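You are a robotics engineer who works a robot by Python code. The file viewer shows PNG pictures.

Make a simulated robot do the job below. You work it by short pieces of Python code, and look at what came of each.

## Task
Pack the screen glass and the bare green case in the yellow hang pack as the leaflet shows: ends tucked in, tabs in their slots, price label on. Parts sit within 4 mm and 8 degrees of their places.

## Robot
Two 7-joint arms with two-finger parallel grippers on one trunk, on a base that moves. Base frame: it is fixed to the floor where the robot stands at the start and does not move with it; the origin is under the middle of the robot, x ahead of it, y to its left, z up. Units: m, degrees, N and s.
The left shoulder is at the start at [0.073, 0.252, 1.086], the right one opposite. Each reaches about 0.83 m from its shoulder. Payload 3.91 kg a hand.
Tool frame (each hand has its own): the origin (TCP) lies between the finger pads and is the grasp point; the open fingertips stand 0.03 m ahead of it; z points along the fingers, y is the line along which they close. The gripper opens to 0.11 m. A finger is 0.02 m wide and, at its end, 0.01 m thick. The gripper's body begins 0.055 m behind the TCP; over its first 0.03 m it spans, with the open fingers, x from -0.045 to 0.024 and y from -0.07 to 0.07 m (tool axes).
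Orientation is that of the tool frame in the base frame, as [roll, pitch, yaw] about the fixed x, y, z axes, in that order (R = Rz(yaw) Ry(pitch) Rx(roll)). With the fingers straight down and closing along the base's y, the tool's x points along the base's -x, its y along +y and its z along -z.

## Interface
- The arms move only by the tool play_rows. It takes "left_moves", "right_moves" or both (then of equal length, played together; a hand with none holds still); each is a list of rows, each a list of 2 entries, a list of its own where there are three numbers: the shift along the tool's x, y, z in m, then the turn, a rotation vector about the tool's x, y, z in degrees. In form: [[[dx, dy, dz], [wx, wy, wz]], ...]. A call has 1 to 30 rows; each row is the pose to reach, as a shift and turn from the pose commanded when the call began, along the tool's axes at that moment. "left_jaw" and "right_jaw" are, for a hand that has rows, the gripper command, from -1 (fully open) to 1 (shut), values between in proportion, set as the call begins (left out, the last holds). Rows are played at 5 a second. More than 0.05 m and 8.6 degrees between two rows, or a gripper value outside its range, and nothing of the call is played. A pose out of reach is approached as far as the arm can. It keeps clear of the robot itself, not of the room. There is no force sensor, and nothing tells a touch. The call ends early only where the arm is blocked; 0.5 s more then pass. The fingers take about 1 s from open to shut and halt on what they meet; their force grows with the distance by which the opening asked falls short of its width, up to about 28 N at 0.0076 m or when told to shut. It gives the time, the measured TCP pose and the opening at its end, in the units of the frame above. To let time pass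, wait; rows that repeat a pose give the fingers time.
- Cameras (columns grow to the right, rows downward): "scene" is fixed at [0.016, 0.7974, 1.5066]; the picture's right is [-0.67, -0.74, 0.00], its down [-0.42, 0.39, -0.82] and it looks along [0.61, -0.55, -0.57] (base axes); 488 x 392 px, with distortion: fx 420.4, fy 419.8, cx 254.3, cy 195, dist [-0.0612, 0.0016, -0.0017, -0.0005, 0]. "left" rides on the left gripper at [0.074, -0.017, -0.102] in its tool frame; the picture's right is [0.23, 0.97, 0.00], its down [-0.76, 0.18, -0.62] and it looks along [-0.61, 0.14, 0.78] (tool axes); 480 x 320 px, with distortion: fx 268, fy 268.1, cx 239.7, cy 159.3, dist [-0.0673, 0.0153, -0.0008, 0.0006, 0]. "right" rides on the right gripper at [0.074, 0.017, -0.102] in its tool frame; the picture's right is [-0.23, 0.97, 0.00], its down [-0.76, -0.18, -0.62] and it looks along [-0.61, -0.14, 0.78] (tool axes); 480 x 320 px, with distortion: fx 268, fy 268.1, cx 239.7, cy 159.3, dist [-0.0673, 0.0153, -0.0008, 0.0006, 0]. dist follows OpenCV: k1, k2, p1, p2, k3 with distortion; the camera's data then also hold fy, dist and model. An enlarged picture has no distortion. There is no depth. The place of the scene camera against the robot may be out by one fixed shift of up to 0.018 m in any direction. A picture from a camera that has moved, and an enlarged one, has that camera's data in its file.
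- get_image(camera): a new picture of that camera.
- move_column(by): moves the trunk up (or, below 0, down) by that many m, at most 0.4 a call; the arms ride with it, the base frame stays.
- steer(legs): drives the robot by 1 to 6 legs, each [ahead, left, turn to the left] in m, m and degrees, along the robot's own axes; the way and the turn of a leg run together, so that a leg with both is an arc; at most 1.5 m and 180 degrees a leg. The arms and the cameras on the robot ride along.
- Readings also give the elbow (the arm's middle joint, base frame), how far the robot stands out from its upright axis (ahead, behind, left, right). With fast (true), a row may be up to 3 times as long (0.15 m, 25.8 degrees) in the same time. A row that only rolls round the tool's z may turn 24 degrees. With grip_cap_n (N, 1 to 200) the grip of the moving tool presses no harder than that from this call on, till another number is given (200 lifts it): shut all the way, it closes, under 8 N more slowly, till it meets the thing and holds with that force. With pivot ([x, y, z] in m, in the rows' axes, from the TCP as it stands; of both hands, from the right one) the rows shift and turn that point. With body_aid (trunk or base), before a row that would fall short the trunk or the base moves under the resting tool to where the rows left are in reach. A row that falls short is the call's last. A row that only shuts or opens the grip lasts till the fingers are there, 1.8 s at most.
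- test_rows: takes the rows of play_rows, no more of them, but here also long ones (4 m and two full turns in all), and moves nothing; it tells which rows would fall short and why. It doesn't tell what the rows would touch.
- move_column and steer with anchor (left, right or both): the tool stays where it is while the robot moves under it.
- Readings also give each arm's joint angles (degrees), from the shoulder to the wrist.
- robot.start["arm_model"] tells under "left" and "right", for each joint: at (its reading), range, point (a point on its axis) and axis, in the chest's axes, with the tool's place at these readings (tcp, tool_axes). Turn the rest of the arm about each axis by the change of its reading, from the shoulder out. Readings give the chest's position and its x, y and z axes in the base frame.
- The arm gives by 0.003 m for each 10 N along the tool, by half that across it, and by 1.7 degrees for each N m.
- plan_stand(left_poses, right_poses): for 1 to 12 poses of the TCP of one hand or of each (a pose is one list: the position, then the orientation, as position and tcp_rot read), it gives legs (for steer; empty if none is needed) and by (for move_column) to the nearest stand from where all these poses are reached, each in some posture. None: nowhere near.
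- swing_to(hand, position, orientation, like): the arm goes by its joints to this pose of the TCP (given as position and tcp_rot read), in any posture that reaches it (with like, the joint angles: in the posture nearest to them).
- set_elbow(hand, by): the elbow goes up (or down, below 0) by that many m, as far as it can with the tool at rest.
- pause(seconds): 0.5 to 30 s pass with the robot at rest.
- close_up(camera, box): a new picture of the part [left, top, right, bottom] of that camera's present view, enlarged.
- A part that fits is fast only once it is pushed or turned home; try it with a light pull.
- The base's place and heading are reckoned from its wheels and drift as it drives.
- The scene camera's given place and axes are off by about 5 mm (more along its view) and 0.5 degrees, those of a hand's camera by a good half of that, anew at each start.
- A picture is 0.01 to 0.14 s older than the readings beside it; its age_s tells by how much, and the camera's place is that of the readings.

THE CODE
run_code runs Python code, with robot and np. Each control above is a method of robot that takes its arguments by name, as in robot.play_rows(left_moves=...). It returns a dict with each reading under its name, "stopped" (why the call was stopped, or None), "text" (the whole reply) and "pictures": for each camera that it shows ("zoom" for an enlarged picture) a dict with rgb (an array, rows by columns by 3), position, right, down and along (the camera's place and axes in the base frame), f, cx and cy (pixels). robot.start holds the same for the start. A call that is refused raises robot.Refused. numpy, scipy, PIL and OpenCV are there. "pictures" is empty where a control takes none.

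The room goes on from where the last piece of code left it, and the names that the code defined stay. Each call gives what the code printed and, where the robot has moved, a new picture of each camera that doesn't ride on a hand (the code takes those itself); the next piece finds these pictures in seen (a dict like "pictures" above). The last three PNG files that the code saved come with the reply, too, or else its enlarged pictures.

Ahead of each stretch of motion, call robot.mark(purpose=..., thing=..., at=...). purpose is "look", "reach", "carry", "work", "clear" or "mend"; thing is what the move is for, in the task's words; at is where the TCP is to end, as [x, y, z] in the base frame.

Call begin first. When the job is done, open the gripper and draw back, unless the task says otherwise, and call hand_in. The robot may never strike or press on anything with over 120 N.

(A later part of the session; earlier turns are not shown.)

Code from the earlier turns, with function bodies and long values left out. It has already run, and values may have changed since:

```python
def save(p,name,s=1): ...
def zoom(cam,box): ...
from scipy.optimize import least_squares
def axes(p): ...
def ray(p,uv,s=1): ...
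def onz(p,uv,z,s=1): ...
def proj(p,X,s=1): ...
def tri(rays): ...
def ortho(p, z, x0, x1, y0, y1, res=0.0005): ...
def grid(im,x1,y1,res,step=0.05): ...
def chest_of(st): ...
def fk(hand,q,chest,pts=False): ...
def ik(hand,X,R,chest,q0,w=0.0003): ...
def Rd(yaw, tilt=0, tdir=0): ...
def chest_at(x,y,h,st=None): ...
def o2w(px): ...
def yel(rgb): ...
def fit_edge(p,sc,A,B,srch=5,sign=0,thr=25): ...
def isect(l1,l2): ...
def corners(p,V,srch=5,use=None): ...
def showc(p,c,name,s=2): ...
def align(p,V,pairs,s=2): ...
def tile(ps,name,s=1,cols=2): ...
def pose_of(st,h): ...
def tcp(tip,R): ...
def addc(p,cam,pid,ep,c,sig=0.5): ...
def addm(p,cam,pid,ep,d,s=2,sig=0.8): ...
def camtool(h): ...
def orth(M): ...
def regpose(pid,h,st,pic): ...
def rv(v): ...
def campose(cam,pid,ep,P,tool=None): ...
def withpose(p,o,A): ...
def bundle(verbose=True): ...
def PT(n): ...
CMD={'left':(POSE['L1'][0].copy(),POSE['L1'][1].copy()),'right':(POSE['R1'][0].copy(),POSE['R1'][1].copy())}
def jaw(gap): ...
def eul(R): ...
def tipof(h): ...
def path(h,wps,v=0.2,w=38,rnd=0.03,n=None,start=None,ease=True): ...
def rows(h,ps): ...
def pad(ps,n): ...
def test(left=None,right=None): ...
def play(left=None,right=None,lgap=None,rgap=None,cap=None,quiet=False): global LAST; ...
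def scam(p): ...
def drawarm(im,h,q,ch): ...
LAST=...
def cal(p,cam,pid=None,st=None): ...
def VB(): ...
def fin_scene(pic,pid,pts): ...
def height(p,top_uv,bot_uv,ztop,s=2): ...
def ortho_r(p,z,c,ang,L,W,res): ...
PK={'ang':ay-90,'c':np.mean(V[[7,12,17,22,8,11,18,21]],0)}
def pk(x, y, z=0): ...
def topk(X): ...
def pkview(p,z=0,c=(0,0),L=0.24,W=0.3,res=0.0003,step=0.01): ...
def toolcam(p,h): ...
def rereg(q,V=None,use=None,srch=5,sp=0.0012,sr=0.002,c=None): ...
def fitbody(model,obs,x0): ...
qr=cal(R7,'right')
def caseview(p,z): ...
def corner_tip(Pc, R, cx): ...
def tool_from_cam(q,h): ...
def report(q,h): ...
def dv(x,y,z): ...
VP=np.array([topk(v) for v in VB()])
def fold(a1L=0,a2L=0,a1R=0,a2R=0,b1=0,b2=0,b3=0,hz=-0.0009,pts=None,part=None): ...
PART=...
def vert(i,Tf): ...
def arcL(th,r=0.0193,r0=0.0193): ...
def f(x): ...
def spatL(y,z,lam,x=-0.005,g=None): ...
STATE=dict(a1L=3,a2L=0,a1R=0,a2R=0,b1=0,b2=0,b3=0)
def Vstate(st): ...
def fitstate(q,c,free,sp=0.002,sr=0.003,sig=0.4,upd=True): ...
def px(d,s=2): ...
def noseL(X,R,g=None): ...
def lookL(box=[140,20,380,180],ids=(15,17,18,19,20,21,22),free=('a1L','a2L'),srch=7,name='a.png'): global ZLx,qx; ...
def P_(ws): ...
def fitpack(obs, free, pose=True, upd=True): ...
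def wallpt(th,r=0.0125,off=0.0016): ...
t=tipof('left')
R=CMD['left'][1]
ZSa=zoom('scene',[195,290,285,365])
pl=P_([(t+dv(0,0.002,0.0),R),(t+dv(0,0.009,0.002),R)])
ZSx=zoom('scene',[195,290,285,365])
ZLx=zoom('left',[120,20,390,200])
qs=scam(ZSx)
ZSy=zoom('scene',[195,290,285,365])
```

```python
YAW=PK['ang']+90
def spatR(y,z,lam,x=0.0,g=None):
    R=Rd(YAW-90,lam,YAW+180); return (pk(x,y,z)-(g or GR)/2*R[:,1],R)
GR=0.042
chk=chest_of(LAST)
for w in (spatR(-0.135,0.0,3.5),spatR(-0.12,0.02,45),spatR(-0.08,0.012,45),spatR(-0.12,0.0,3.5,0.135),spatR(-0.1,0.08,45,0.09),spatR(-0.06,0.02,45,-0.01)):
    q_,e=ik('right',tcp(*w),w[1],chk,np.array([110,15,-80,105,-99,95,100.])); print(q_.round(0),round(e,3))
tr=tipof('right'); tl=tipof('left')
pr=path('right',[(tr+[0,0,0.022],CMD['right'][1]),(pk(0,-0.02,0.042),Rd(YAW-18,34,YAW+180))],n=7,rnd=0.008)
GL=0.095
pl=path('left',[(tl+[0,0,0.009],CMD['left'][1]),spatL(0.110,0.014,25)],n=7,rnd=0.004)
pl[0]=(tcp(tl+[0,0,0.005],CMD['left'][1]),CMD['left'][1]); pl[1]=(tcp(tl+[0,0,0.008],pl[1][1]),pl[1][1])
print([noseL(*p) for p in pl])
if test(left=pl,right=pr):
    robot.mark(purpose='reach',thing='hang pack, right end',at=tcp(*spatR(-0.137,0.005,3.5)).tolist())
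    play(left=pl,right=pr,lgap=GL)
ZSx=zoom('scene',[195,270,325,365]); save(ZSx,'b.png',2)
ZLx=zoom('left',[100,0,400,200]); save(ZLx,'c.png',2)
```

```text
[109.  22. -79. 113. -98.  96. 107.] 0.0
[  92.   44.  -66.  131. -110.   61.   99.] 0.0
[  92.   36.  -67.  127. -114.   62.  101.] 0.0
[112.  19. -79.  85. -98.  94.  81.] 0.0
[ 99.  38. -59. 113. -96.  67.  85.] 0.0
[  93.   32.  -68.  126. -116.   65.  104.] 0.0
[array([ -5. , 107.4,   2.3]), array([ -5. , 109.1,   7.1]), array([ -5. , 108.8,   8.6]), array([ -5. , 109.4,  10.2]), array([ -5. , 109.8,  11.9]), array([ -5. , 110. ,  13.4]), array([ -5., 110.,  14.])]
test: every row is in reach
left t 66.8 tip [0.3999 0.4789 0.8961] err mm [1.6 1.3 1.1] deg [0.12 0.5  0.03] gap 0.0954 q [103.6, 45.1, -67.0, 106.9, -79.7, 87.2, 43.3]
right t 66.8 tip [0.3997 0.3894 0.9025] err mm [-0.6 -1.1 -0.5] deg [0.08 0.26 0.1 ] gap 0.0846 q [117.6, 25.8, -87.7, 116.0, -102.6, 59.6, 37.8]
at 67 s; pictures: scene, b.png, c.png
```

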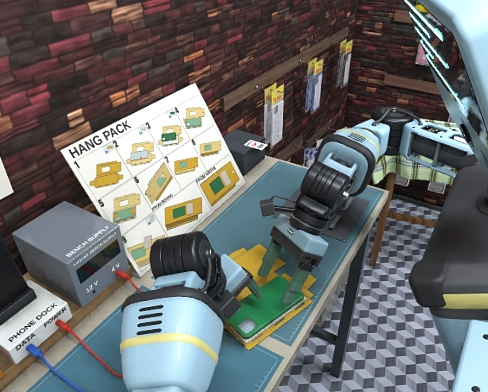

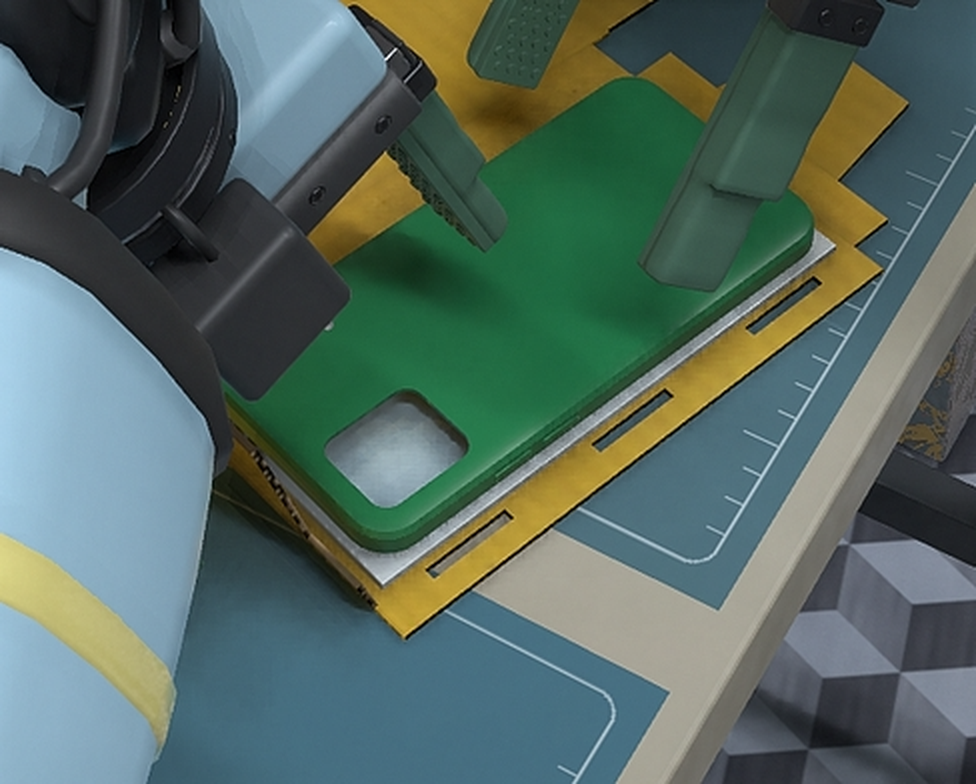

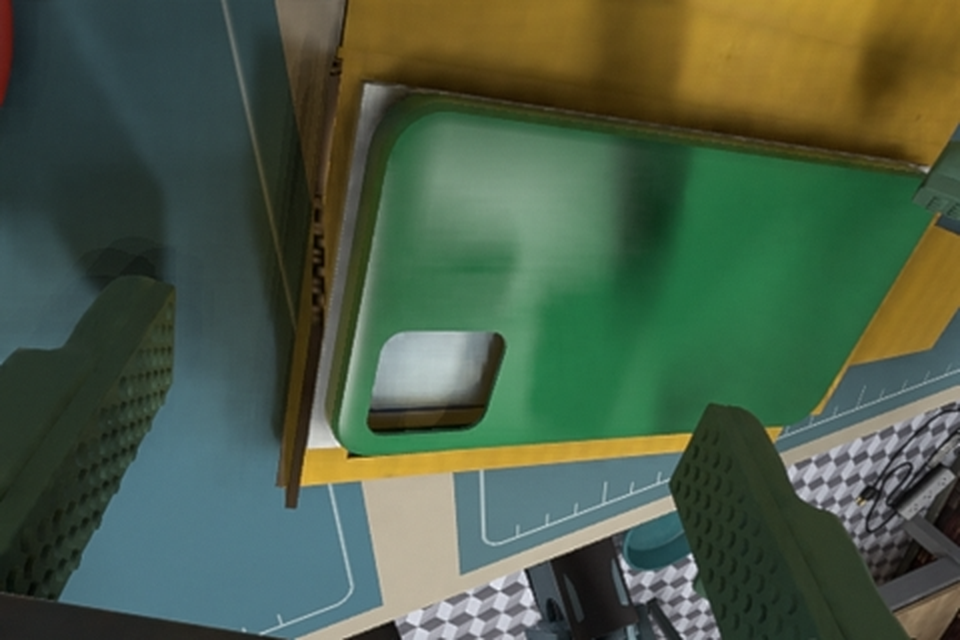

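```python
qs=scam(ZSx)
fitpack([(qs,15,(405,635)),(qs,14,(882,268)),(qs,12,(888,218)),(qs,10,(909,101)),(qs,7,(671,52)),(qs,17,(361,588)),(qs,18,(309,536))],['a1L'])
YAW=PK['ang']+90; print(PK)
pl=path('left',[spatL(0.098,0.012,12),spatL(0.0875,0.0055,4.7)],n=13,rnd=0.006)
pr=path('right',[spatR(-0.125,0.04,8),spatR(-0.139,0.022,3.5),spatR(-0.139,0.008,3.5)],n=13,rnd=0.012)
if test(left=pl,right=pr):
    robot.mark(purpose='reach',thing='hang pack, right end',at=pr[-1][0].tolist())
    play(left=pl,right=pr,rgap=GR)
Lx=robot.get_image(camera='left')['pictures']['left']; save(Lx,'a.png',2)
ZRx=zoom('right',[100,20,370,200]); save(ZRx,'b.png',2)
ZSx=zoom('scene',[215,250,335,350]); save(ZSx,'c.png',2)
```

```text
pack shift mm [ 0.6 -0.2] deg 0.46 {'a1L': 63.6} res [ 0.  0.  2. -1.  0.  0. -0.  1. -1. -0. -1. -1.  1.  1.]
{'ang': np.float64(-1.5666761199717782), 'c': array([0.4017, 0.4102, 0.8609])}
test: every row is in reach
left t 70.0 tip [0.4    0.4521 0.8723] err mm [2.4 1.7 2. ] deg [-0.29  0.41  0.17] gap 0.0954 q [109.1, 34.3, -76.5, 109.8, -93.4, 95.8, 57.9]
right t 70.0 tip [0.396  0.291  0.8695] err mm [-2.3 -1.3 -0.7] deg [0.21 0.19 0.07] gap 0.0432 q [120.5, 23.9, -90.9, 114.1, -91.1, 85.6, 106.7]
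at 70 s; pictures: scene, a.png, b.png, c.png
```

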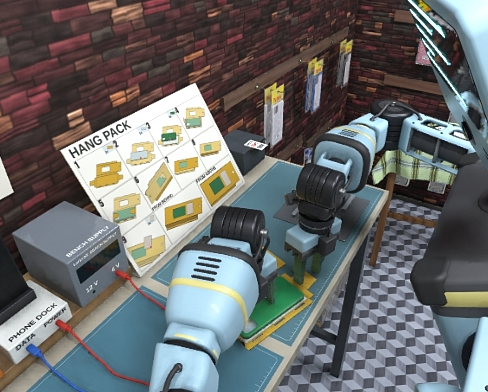

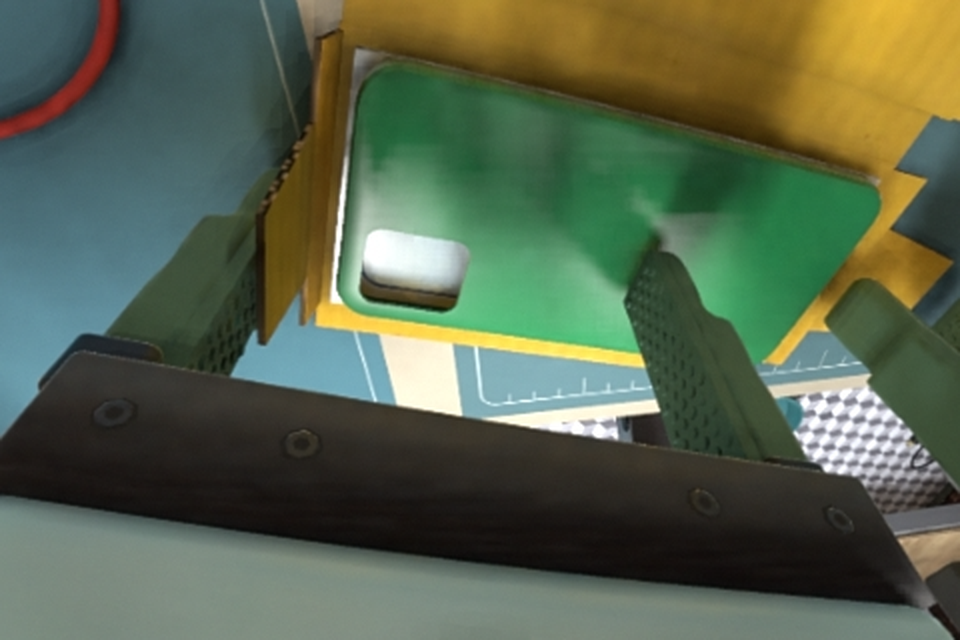

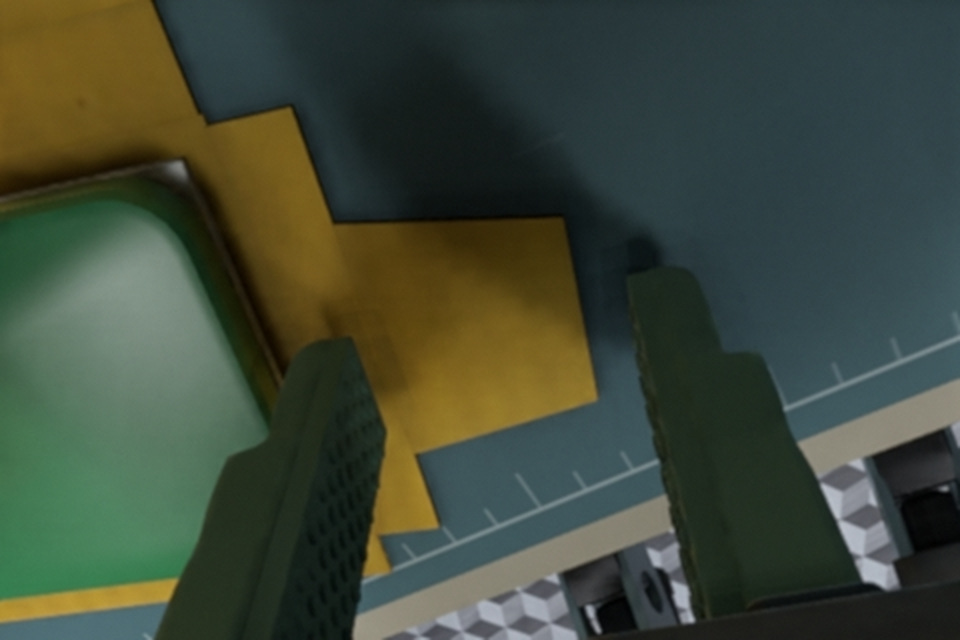

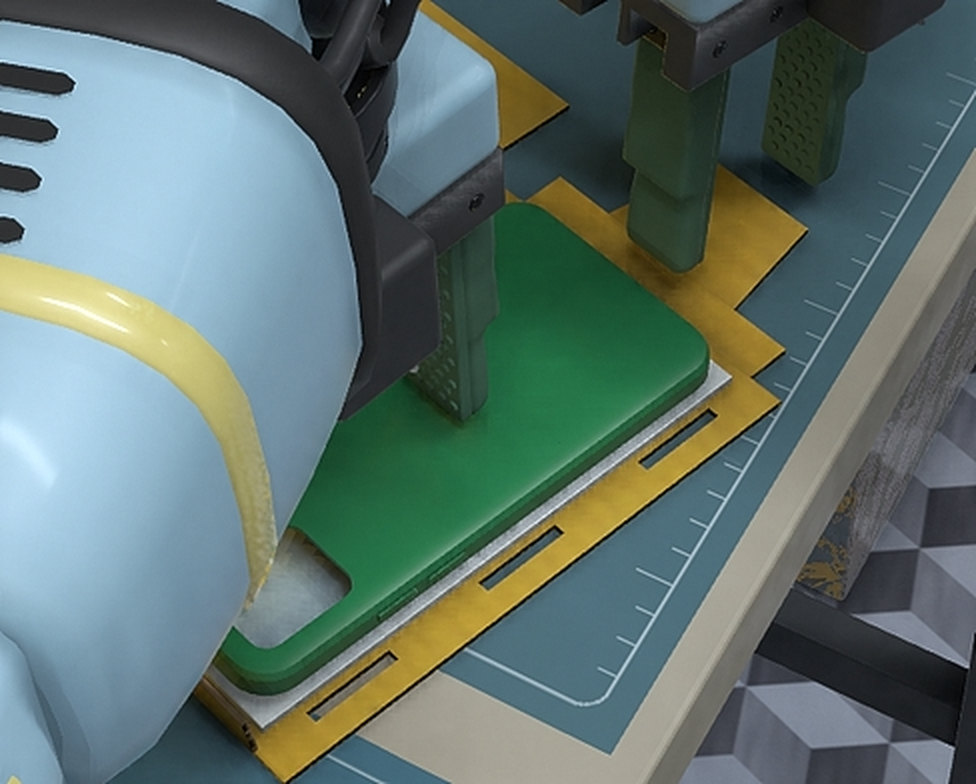

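```python
qs=scam(ZSx)
fitpack([(qs,15,(285,781)),(qs,14,(780,401)),(qs,12,(786,351)),(qs,10,(807,229)),(qs,7,(560,177)),(qs,4,(569,105)),(qs,17,(244,725))],['a1L'])
YAW=PK['ang']+90
def noseR(X,R,g=None): return (topk(X+R@np.array([0,(g or GR)/2,0.03]))*1000).round(1)
def lookR(box=[100,20,370,200],ids=(7,8,9,10,11,12,14),free=(),srch=7,name='b.png'):
    global ZRx,qr
    ZRx=zoom('right',box); q=cal(ZRx,'right'); c=corners(q,Vstate(STATE),srch,list(ids)); showc(ZRx,c,name)
    qr=fitstate(q,c,list(free)) if len(c)>=3 else q
    X,R=report(qr,'right'); print('nose',noseR(X,R,LAST['right_finger_gap']),'cmd',noseR(*CMD['right'])); return X,R
XR,RRm=lookR()
ZLx=zoom('left',[130,0,480,200]); save(ZLx,'a.png',2)
q=cal(ZLx,'left'); c=corners(q,Vstate(STATE),6,[7,8,9,15]); print(c)
XL,RLm=report(fitstate(q,c,[]),'left'); print(noseL(XL,RLm),(topk(XL+RLm@np.array([0,GL/2,0.03]))*1000).round(1))
```

```text
pack shift mm [-0.2  0.3] deg -0.05 {'a1L': 71.8} res [-1.  1.  1. -0. -0. -1.  0.  1.  0. -0. -0. -0. -0. -0.]
fit [7, 8, 9, 10, 11, 12] cam [ 1.1 -0.4 -0.3  1.  -0.9  1.8] {} maxres 0.9
right tip in pack mm [  -1.2 -119.7    8. ] minus cmd [-1.5 -1.3 -1.3] rot [0.29 0.09 0.19]
nose [  -1.1 -141.2    6.6] cmd [   0.3 -139.3    8. ]
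{7: array([452.4217, 130.6533]), 8: array([423.4919, 164.7658]), 9: array([470.3646, 186.4839]), 15: array([ 39.4473, 229.4114])}
fit [7, 8, 9, 15] cam [ 0.3 -1.7 -0.7  2.1 -0.3  0.4] {} maxres 0.5
left tip in pack mm [-3.  39.8 11.4] minus cmd [ 1.9 -0.1  2. ] rot [-0.14  0.3   0.26]
[-3.3 87.1  7.4] [-2.7 -7.5 15.4]
at 70 s; pictures: b.png, a.png
```

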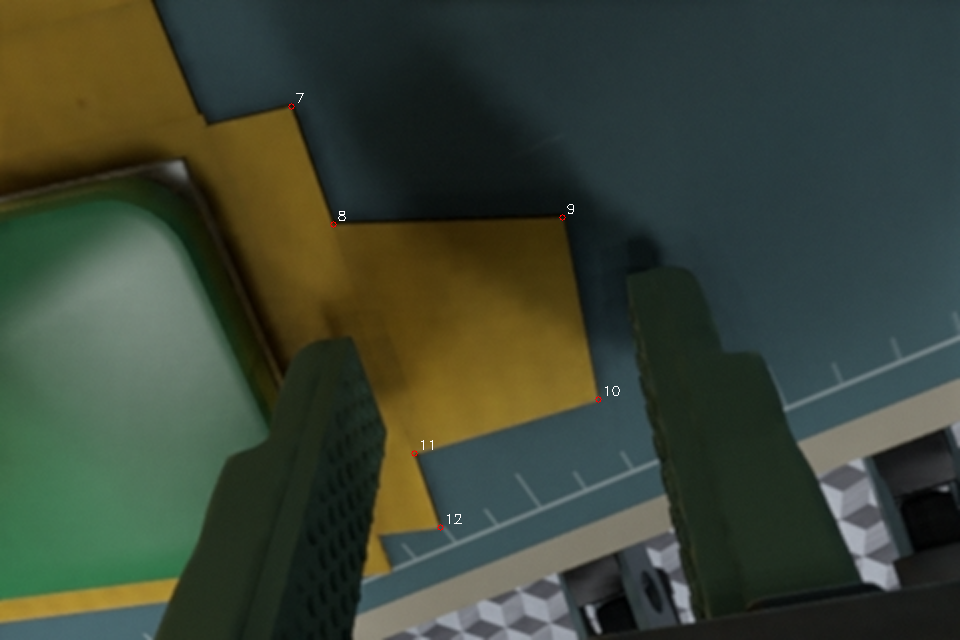

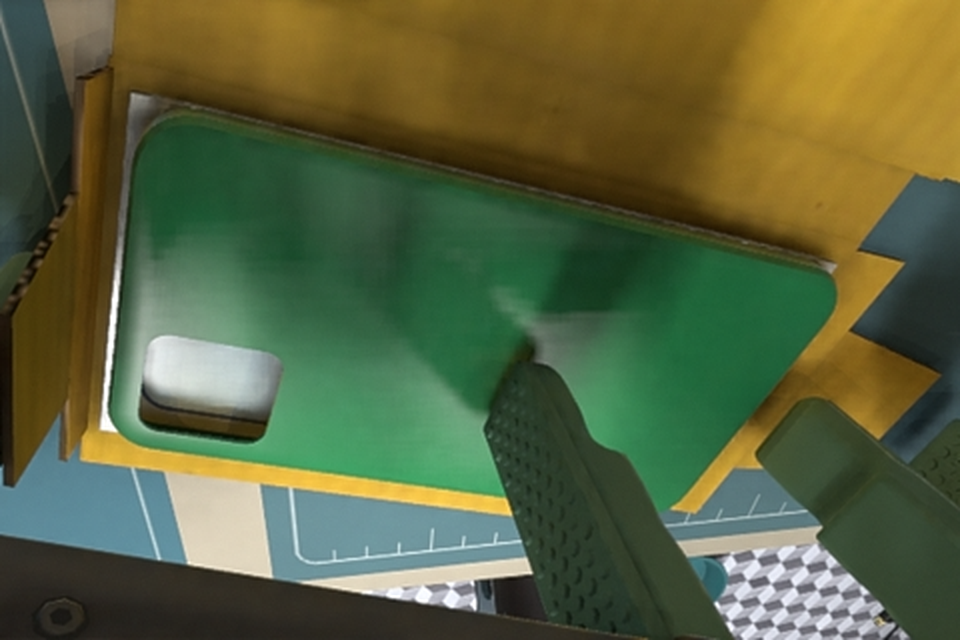

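```python
CMD['left']=(XL,RLm); CMD['right']=(XR,RRm); GR=0.043
pl=P_([spatL(0.086,0.007,4.7,-0.003),spatL(0.0845,0.006,4.7,-0.003),spatL(0.0843,0.003,4.7,-0.003),spatL(0.0843,0.0003,4.7,-0.003)])
pr=P_([spatR(-0.139,0.005,3.5),spatR(-0.137,0.002,3.5),spatR(-0.1355,-0.001,3.5),spatR(-0.1355,-0.0025,3.5)])
robot.mark(purpose='reach',thing='hang pack, right end',at=pr[-1][0].tolist())
play(left=pl,right=pr)
ZSx=zoom('scene',[215,250,335,350]); save(ZSx,'c.png',2)
qs=scam(ZSx); c=corners(qs,Vstate(STATE),5,[4,10,12,14,15]); 
fitpack([(qs,i,(u+.5)*2-.5) for i,u in c.items()],[]); YAW=PK['ang']+90
XR,RRm=lookR()
ZLx=zoom('left',[130,0,480,200]); save(ZLx,'a.png',2)
q=cal(ZLx,'left'); c=corners(q,Vstate(STATE),6,[7,8,9,15])
XL,RLm=report(fitstate(q,c,[]),'left'); print(noseL(XL,RLm),(topk(XL+RLm@np.array([0,GL/2,0.03]))*1000).round(1))
```

```text
left t 71.5 tip [0.4002 0.4484 0.8679] err mm [0.5 1.  2.8] deg [-0.2  -0.09 -0.18] gap 0.0954 q [108.7, 34.1, -76.8, 110.2, -94.1, 95.2, 57.8]
right t 71.5 tip [0.3987 0.298  0.8615] err mm [0.2 1.3 1.7] deg [ 0.29 -0.31 -0.08] gap 0.044 q [119.8, 22.8, -91.4, 112.8, -92.3, 85.2, 106.7]
pack shift mm [-0.2 -1.6] deg 0.18 {} res [-0.  0. -0.  1. -0.  1.  0. -0.  0. -1.]
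fit [7, 8, 9, 10, 11, 12, 14] cam [ 1.1 -0.5  0.   2.3  0.2  2.9] {} maxres 1.2
right tip in pack mm [   0.1 -111.2    1.3] minus cmd [0.3 1.2 2.5] rot [ 0.37 -0.26  0.14]
nose [   0.1 -133.2   -0.2] cmd [  -0.2 -133.9   -2.5]
fit [7, 8, 9, 15] cam [-0.2  0.1  0.   2.4 -0.5 -1.2] {} maxres 0.7
left tip in pack mm [-3.1 39.1  8. ] minus cmd [-0.4  0.6  3.8] rot [-0.16 -0.14 -0.32]
[-2.7 86.5  4. ] [-3.6 -8.2 12. ]
at 72 s; pictures: scene, c.png, b.png, a.png
```

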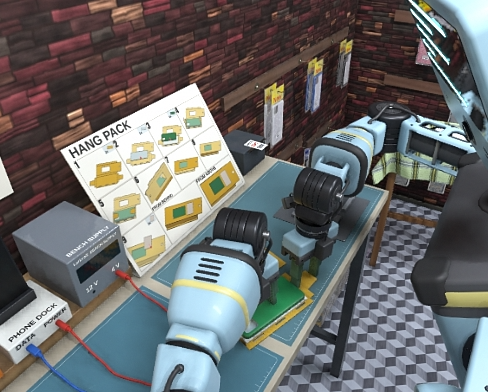

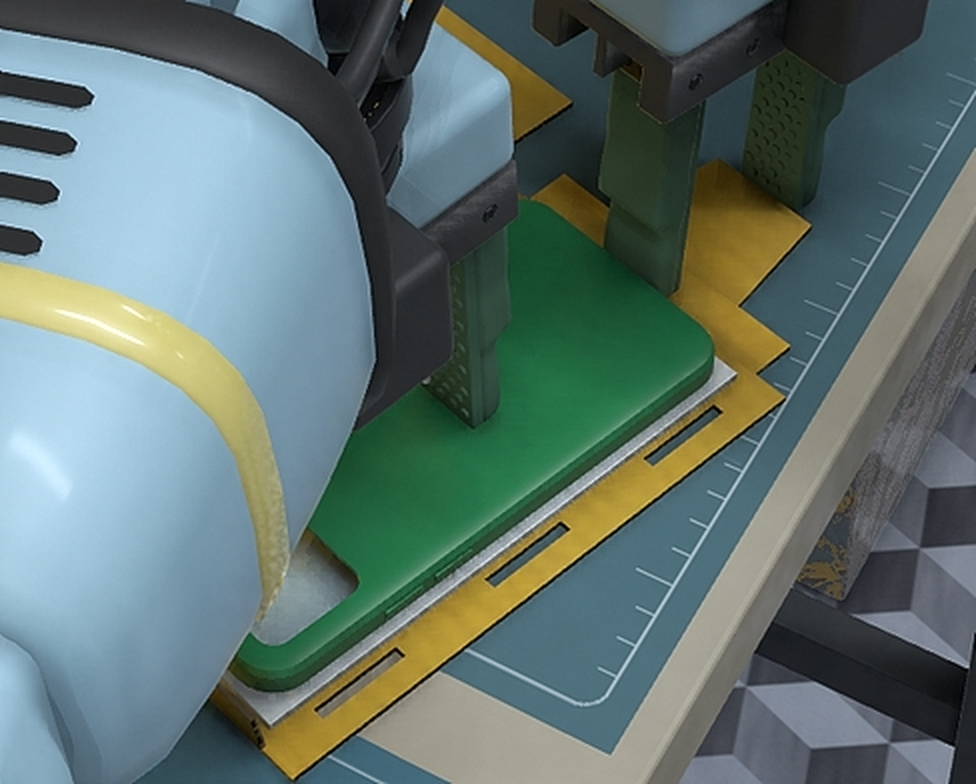

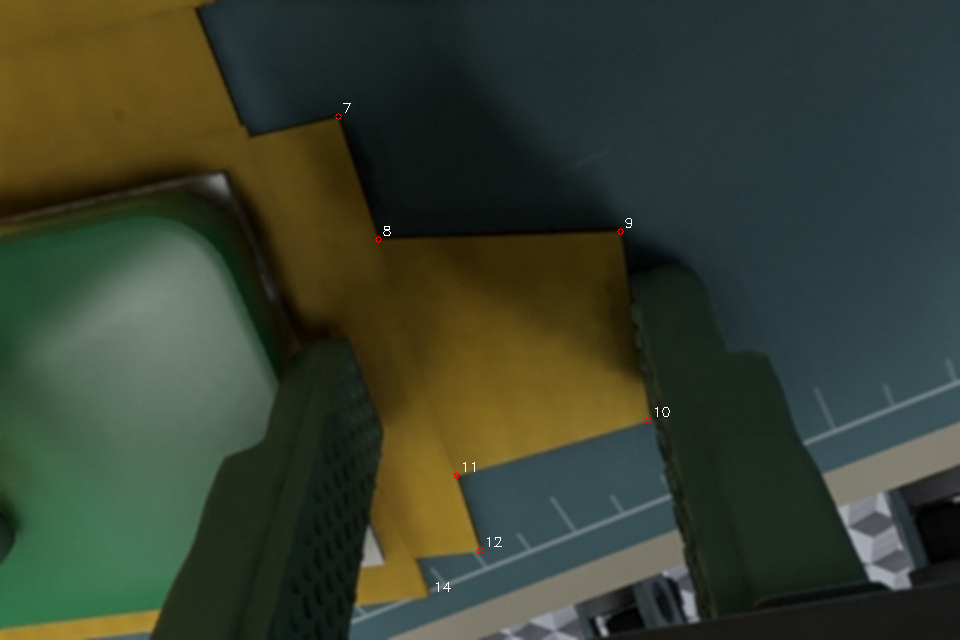

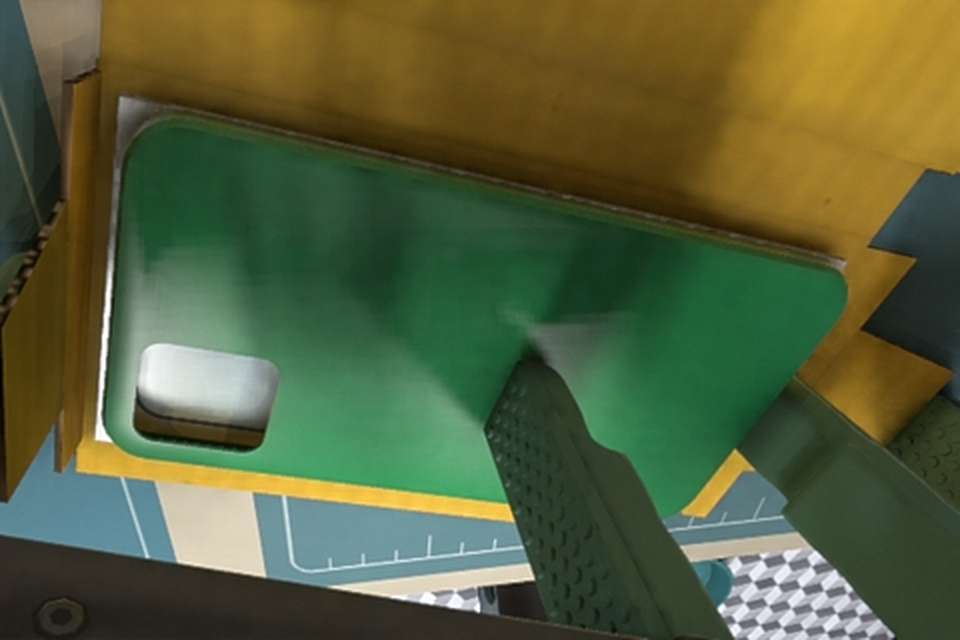

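```python
GR=0.042
pr=P_([spatR(-0.1325,-0.002,3.5),spatR(-0.1312,-0.0012,3.5),spatR(-0.1310,0.002,4),spatR(-0.1305,0.006,6),spatR(-0.1292,0.0115,9),spatR(-0.1272,0.017,12),spatR(-0.1247,0.022,15),spatR(-0.1218,0.0265,18)])
robot.mark(purpose='work',thing='hang pack, right end',at=pr[-1][0].tolist())
play(right=pr)
ZSx=zoom('scene',[255,235,335,320]); save(ZSx,'c.png',2)
ZRx=zoom('right',[100,20,370,200]); save(ZRx,'b.png',2)
```

```text
right t 73.4 tip [0.397  0.3086 0.8932] err mm [-1.7  1.5 -0.7] deg [-0.1   0.   -0.05] gap 0.043 q [118.1, 30.1, -85.6, 119.5, -95.0, 76.7, 106.4]
at 73 s; pictures: scene, c.png, b.png
```

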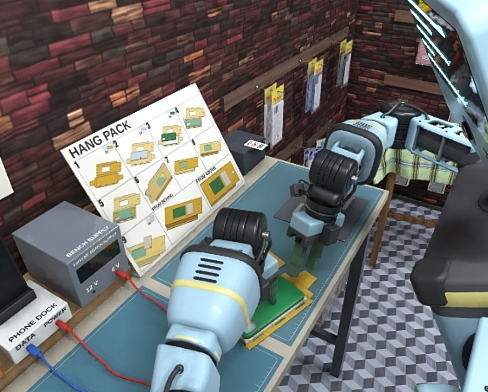

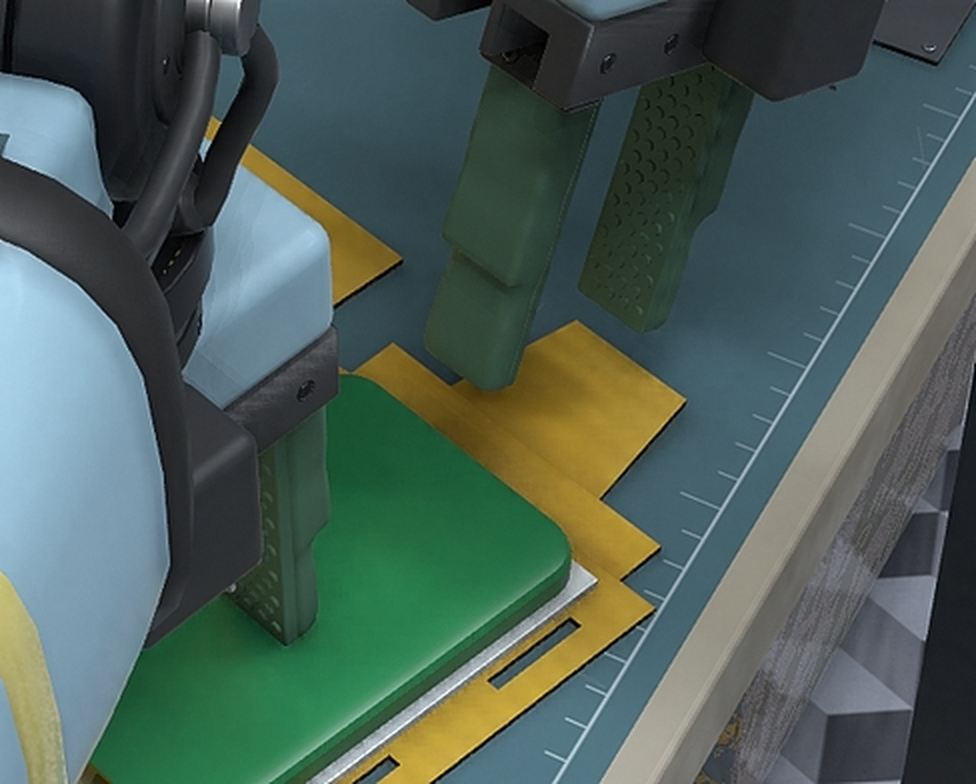

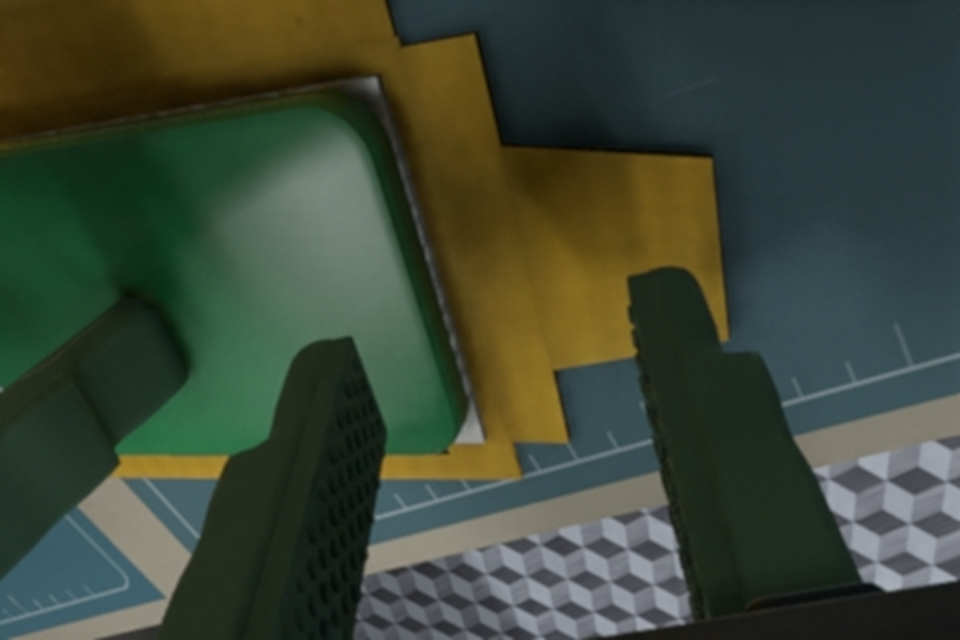

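```python
qs=scam(ZSx); cs=corners(qs,Vstate(STATE),9,[4,7,9,10,11,12,14]); showc(ZSx,cs,'c.png')
fitpack([(qs,i,(u+.5)*2-.5) for i,u in cs.items()],['a1R','a2R'],upd=False)
q=cal(ZRx,'right'); c=corners(q,Vstate(STATE),9,[7,8,9,10,11,12,14]); showc(ZRx,c,'b.png')
def jointfit(items,free,pose=True,upd=True):
    """items: (pic calibrated, {vertex:uv(1x)}, is_hand); fits pack pose, angles and hand camera errors"""
    nh=[k for k,it in enumerate(items) if it[2]]
    def un(x):
        d=dict(STATE); d.update(zip(free,x[3:3+len(free)])); qs_=[]
        for k,(p,c,h) in enumerate(items):
            if h: y=x[3+len(free)+6*nh.index(k):][:6]; p=withpose(p,p['position']+y[:3],rv(y[3:])@axes(p))
            qs_.append(p)
        return d,qs_
    def f(x):
        d,qs_=un(x); Tf=fold(**d); out=[]
        for p,(p0,c,h) in zip(qs_,items):
            for i,u in c.items():
                part,v=(PART[i],VP[i]) if isinstance(i,int) else (i[0],np.array(i[1:]))
                R,t=Tf[part]; w=rv([0,0,x[2]])@(R@v+t)+[x[0],x[1],0]; out.append((proj(p,pk(*w))[0]-u)/0.5)
        e=x[3+len(free):].reshape(-1,6)/np.array([.0012]*3+[.002]*3)
        return np.r_[np.concatenate(out),x[:3]/(np.array([.005,.005,.03]) if pose else 1e-6),e.ravel()]
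    s=least_squares(f,np.r_[0,0,0,[STATE[k] for k in free],np.zeros(6*len(nh))],x_scale=[.001]*3+[1]*len(free)+[.001]*6*len(nh),loss='soft_l1')
    n=sum(len(it[1]) for it in items)*2
    print('pack shift mm',(s.x[:2]*1000).round(1),'deg',np.degrees(s.x[2]).round(2),dict(zip(free,s.x[3:3+len(free)].round(1).tolist())),'maxres px',(abs(s.fun[:n]).max()*.5).round(1))
    d,qs_=un(s.x)
    if upd:
        global YAW
        STATE.update(d); PK['c']=pk(s.x[0],s.x[1],0); PK['ang']+=np.degrees(s.x[2]); YAW=PK['ang']+90
    return qs_
o=jointfit([(qs,cs,False),(q,c,True)],['a1R','a2R']); XR,RRm=report(o[1],'right')
```

```text
pack shift mm [0.2 0.7] deg -0.0 {'a1R': 1.5, 'a2R': 1.1} res [-0.  0. -0.  0.  1.  0.  0. -0. -0. -0. -0.  0.  0. -0.]
pack shift mm [0.1 0.8] deg 0.01 {'a1R': 2.3, 'a2R': 0.3} maxres px 0.7
right tip in pack mm [  -0.5 -101.6   32.4] minus cmd [-0.3  1.  -0.6] rot [-0.21 -0.05 -0.14]
at 73 s; pictures: c.png, b.png
```

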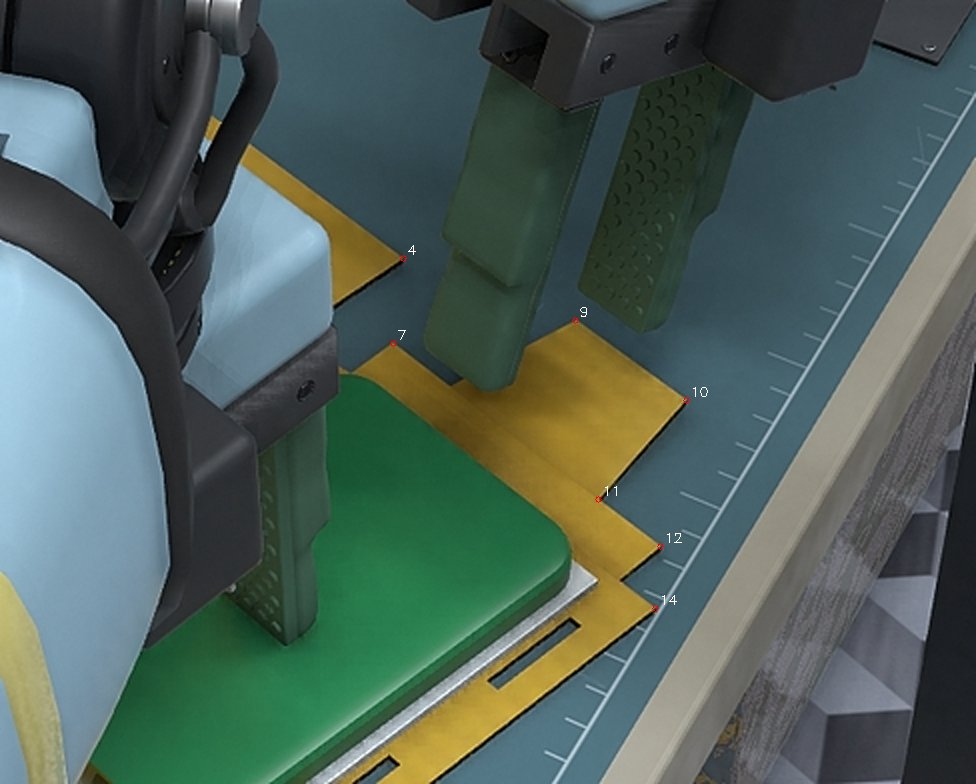

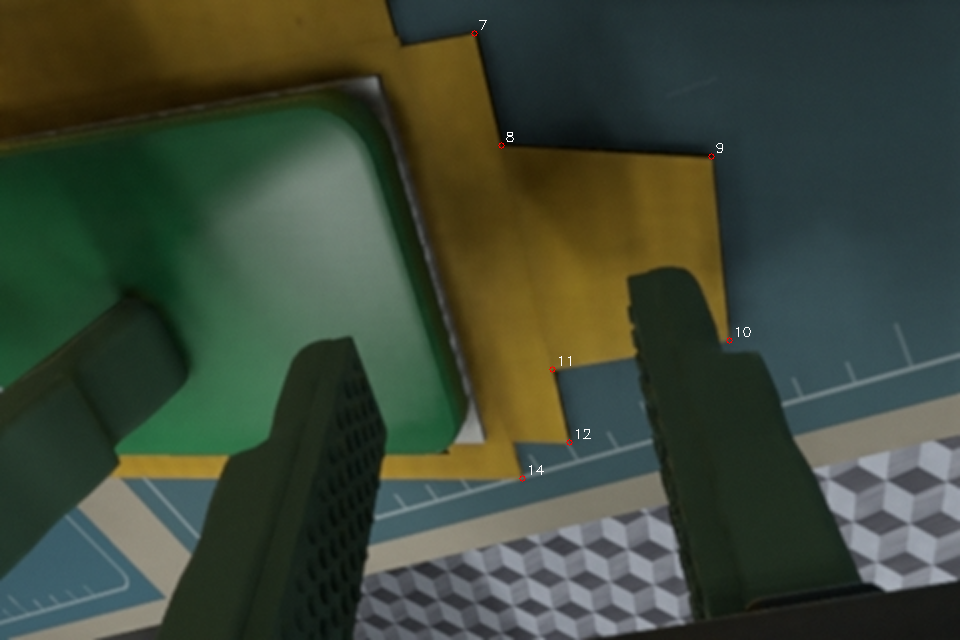

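```python
pr=path('right',[spatR(-0.138,0.014,8),spatR(-0.1365,-0.0015,6)],n=6,rnd=0.006)+P_([spatR(-0.1348,-0.0015,6),spatR(-0.1328,-0.0012,6),spatR(-0.1324,0.002,9),spatR(-0.1320,0.005,13),spatR(-0.1313,0.008,16)])
robot.mark(purpose='mend',thing='hang pack, right end',at=pr[-1][0].tolist())
play(right=pr)
STATE.update(a1R=8,a2R=6)
XR,RRm=lookR(free=('a1R','a2R'),srch=12)
ZSx=zoom('scene',[255,235,335,320]); save(ZSx,'c.png',2)
```

```text
right t 76.1 tip [0.3986 0.2994 0.8747] err mm [-0.1  1.1  0.1] deg [-0.7   0.12 -0.16] gap 0.0433 q [118.0, 30.3, -88.1, 119.4, -95.5, 76.8, 106.2]
fit [7, 8, 9, 10, 11, 12, 14] cam [ 0.3 -0.7  0.1 -0.2 -1.1 -0.7] {'a1R': np.float64(5.1), 'a2R': np.float64(9.4)} maxres 0.5
right tip in pack mm [   0.1 -111.    13.6] minus cmd [ 0.1  0.1 -0.2] rot [-0.49  0.08 -0.34]
nose [  -0.  -131.8    7.8] cmd [  -0.  -131.3    8. ]
at 76 s; pictures: scene, b.png, c.png
```

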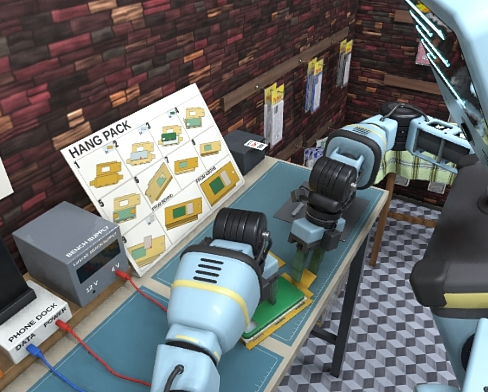

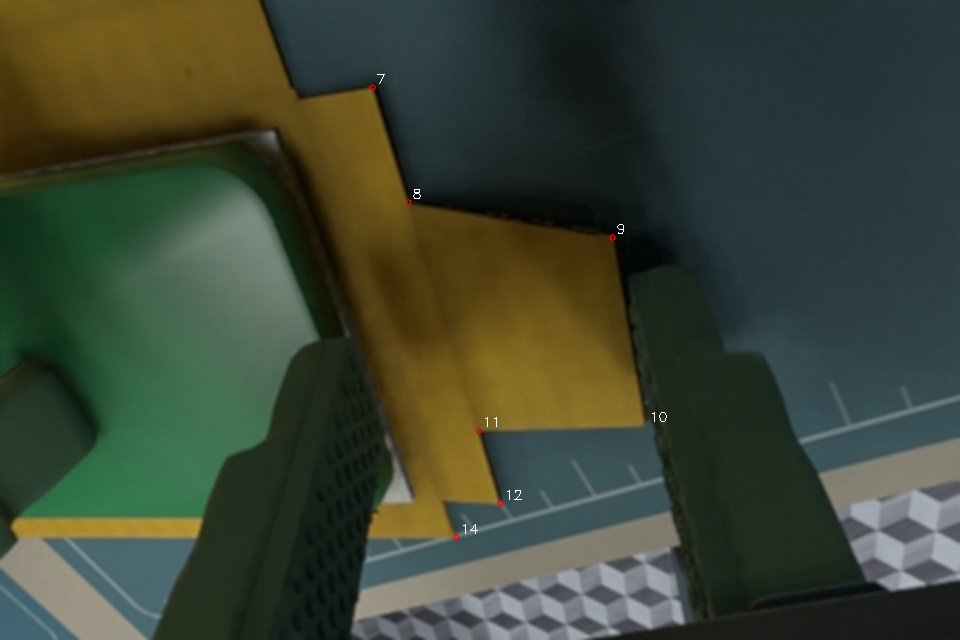

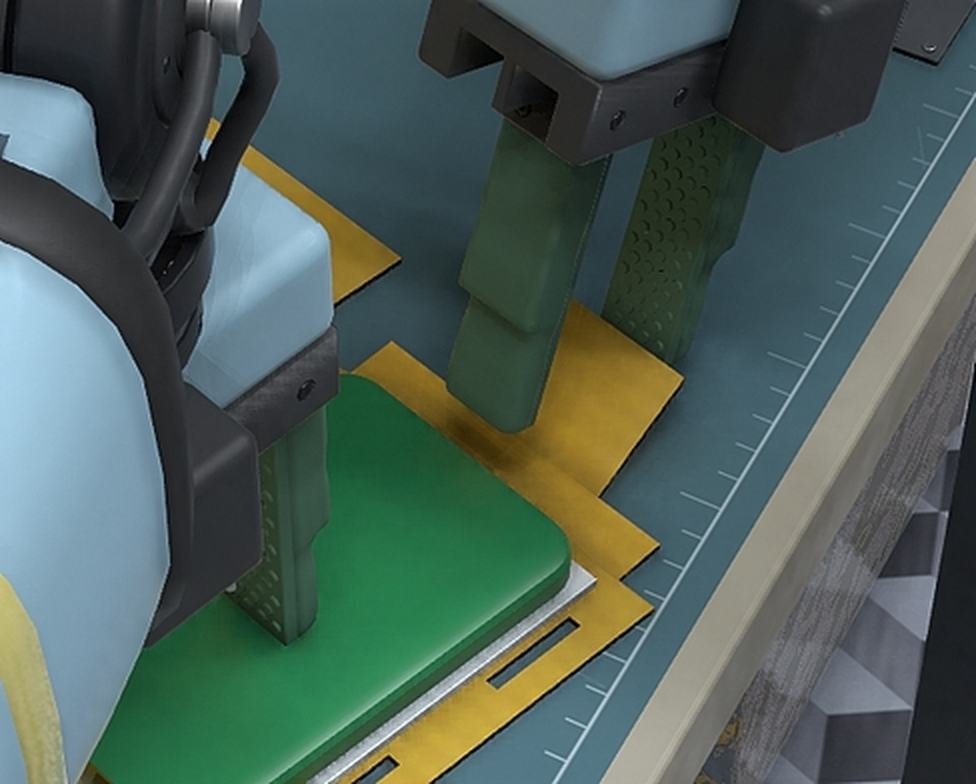

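```python
ws=[spatR(-0.1293,0.0105,22),spatR(-0.1272,0.014,29),spatR(-0.1247,0.018,36),spatR(-0.1213,0.0205,42),spatR(-0.116,0.0195,45),spatR(-0.109,0.015,45),spatR(-0.102,0.0115,45)]
for th in (42,58,74,90):
    y,z=wallpt(th,0.013); ws.append(spatR(-y,z+0.0018,45))
pr=P_(ws); print([noseR(*p) for p in pr[-5:]])
if test(right=pr):
    robot.mark(purpose='work',thing='hang pack, right end',at=pr[-1][0].tolist())
    play(right=pr)
ZSx=zoom('scene',[245,245,335,330]); save(ZSx,'c.png',2)
ZRx=zoom('right',[60,0,360,200]); save(ZRx,'b.png',2)
ZLx=zoom('left',[130,0,480,200]); save(ZLx,'a.png',2)
```

```text
[array([   0. , -102. ,   11.5]), array([ -0. , -93.9,   8.4]), array([ -0. , -91.4,  11.1]), array([ -0. , -88.3,  13. ]), array([ -0. , -84.8,  13.9])]
test: every row is in reach
right t 78.6 tip [0.401  0.3402 0.8903] err mm [1.3 0.6 0.8] deg [-0.49  0.31 -0.16] gap 0.0435 q [105.4, 40.0, -82.1, 126.4, -110.7, 51.8, 105.0]
at 79 s; pictures: scene, c.png, b.png, a.png
```

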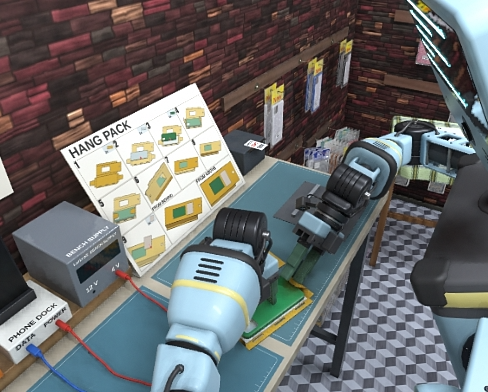

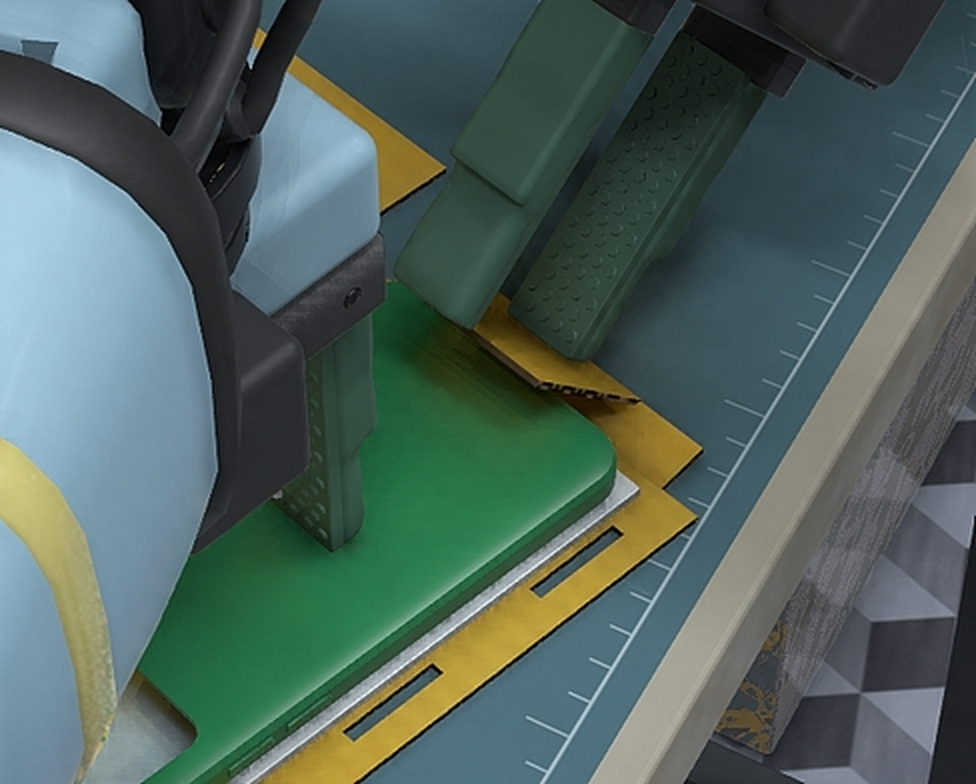

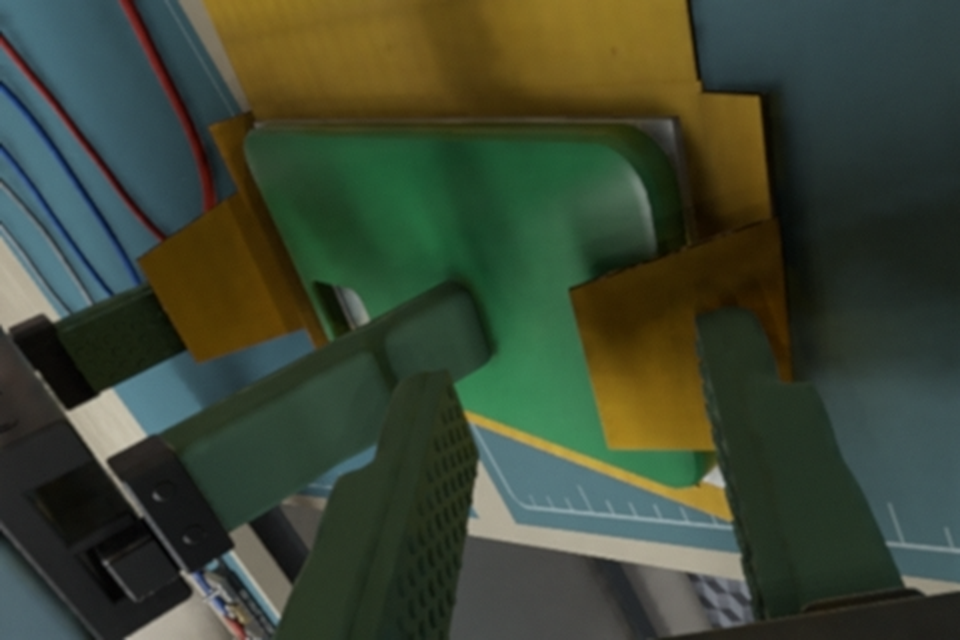

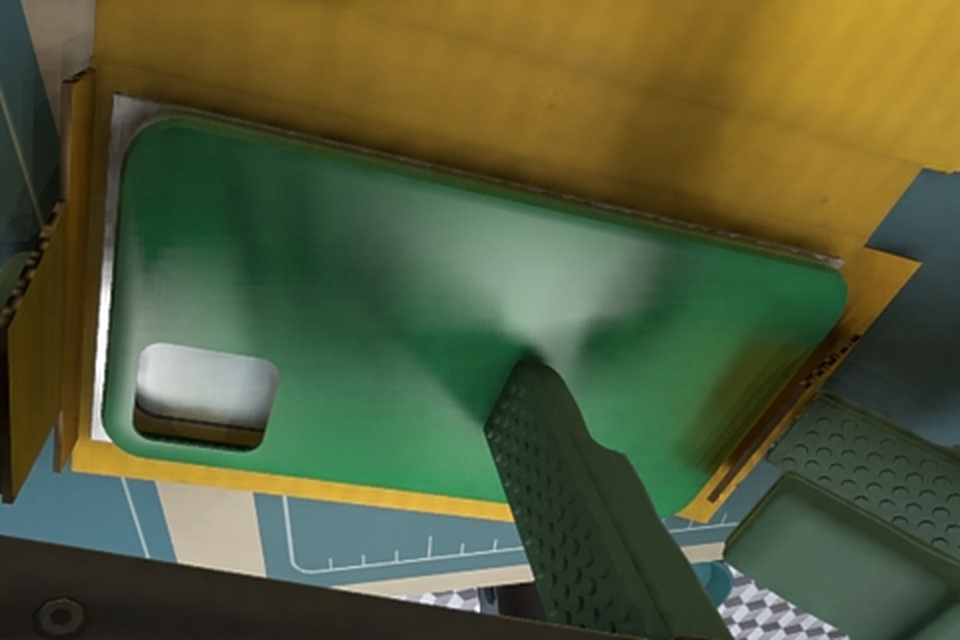

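```python
def cenR(y,z,lam,x=0.0): return (pk(x,y,z),Rd(YAW-90,lam,YAW+180))
pr=path('right',[spatR(-0.101,0.015,38),cenR(-0.099,0.019,14)],n=7,rnd=0.006)
print([noseR(*p) for p in pr])
if test(right=pr):
    robot.mark(purpose='mend',thing='hang pack, right end',at=pr[-1][0].tolist())
    play(right=pr)
ZSx=zoom('scene',[245,245,335,330]); save(ZSx,'c.png',2)
ZRx=zoom('right',[110,0,380,180]); save(ZRx,'b.png',2)
ZLx=zoom('left',[340,50,480,190]); save(ZLx,'a.png',2)
```

```text
[array([ -0. , -89. ,  14.2]), array([   0. , -100.5,   14.9]), array([  -0. , -105.7,   14.6]), array([   0. , -110.2,   14.3]), array([   0. , -114.5,   14.1]), array([   0. , -118.1,   14. ]), array([   0. , -119.4,   13.9])]
test: every row is in reach
right t 80.6 tip [0.3989 0.3126 0.8794] err mm [ 0.   1.8 -0.5] deg [ 0.01  0.2  -0.27] gap 0.0427 q [118.5, 27.2, -87.5, 116.8, -94.6, 78.8, 106.6]
at 81 s; pictures: scene, c.png, b.png, a.png
```

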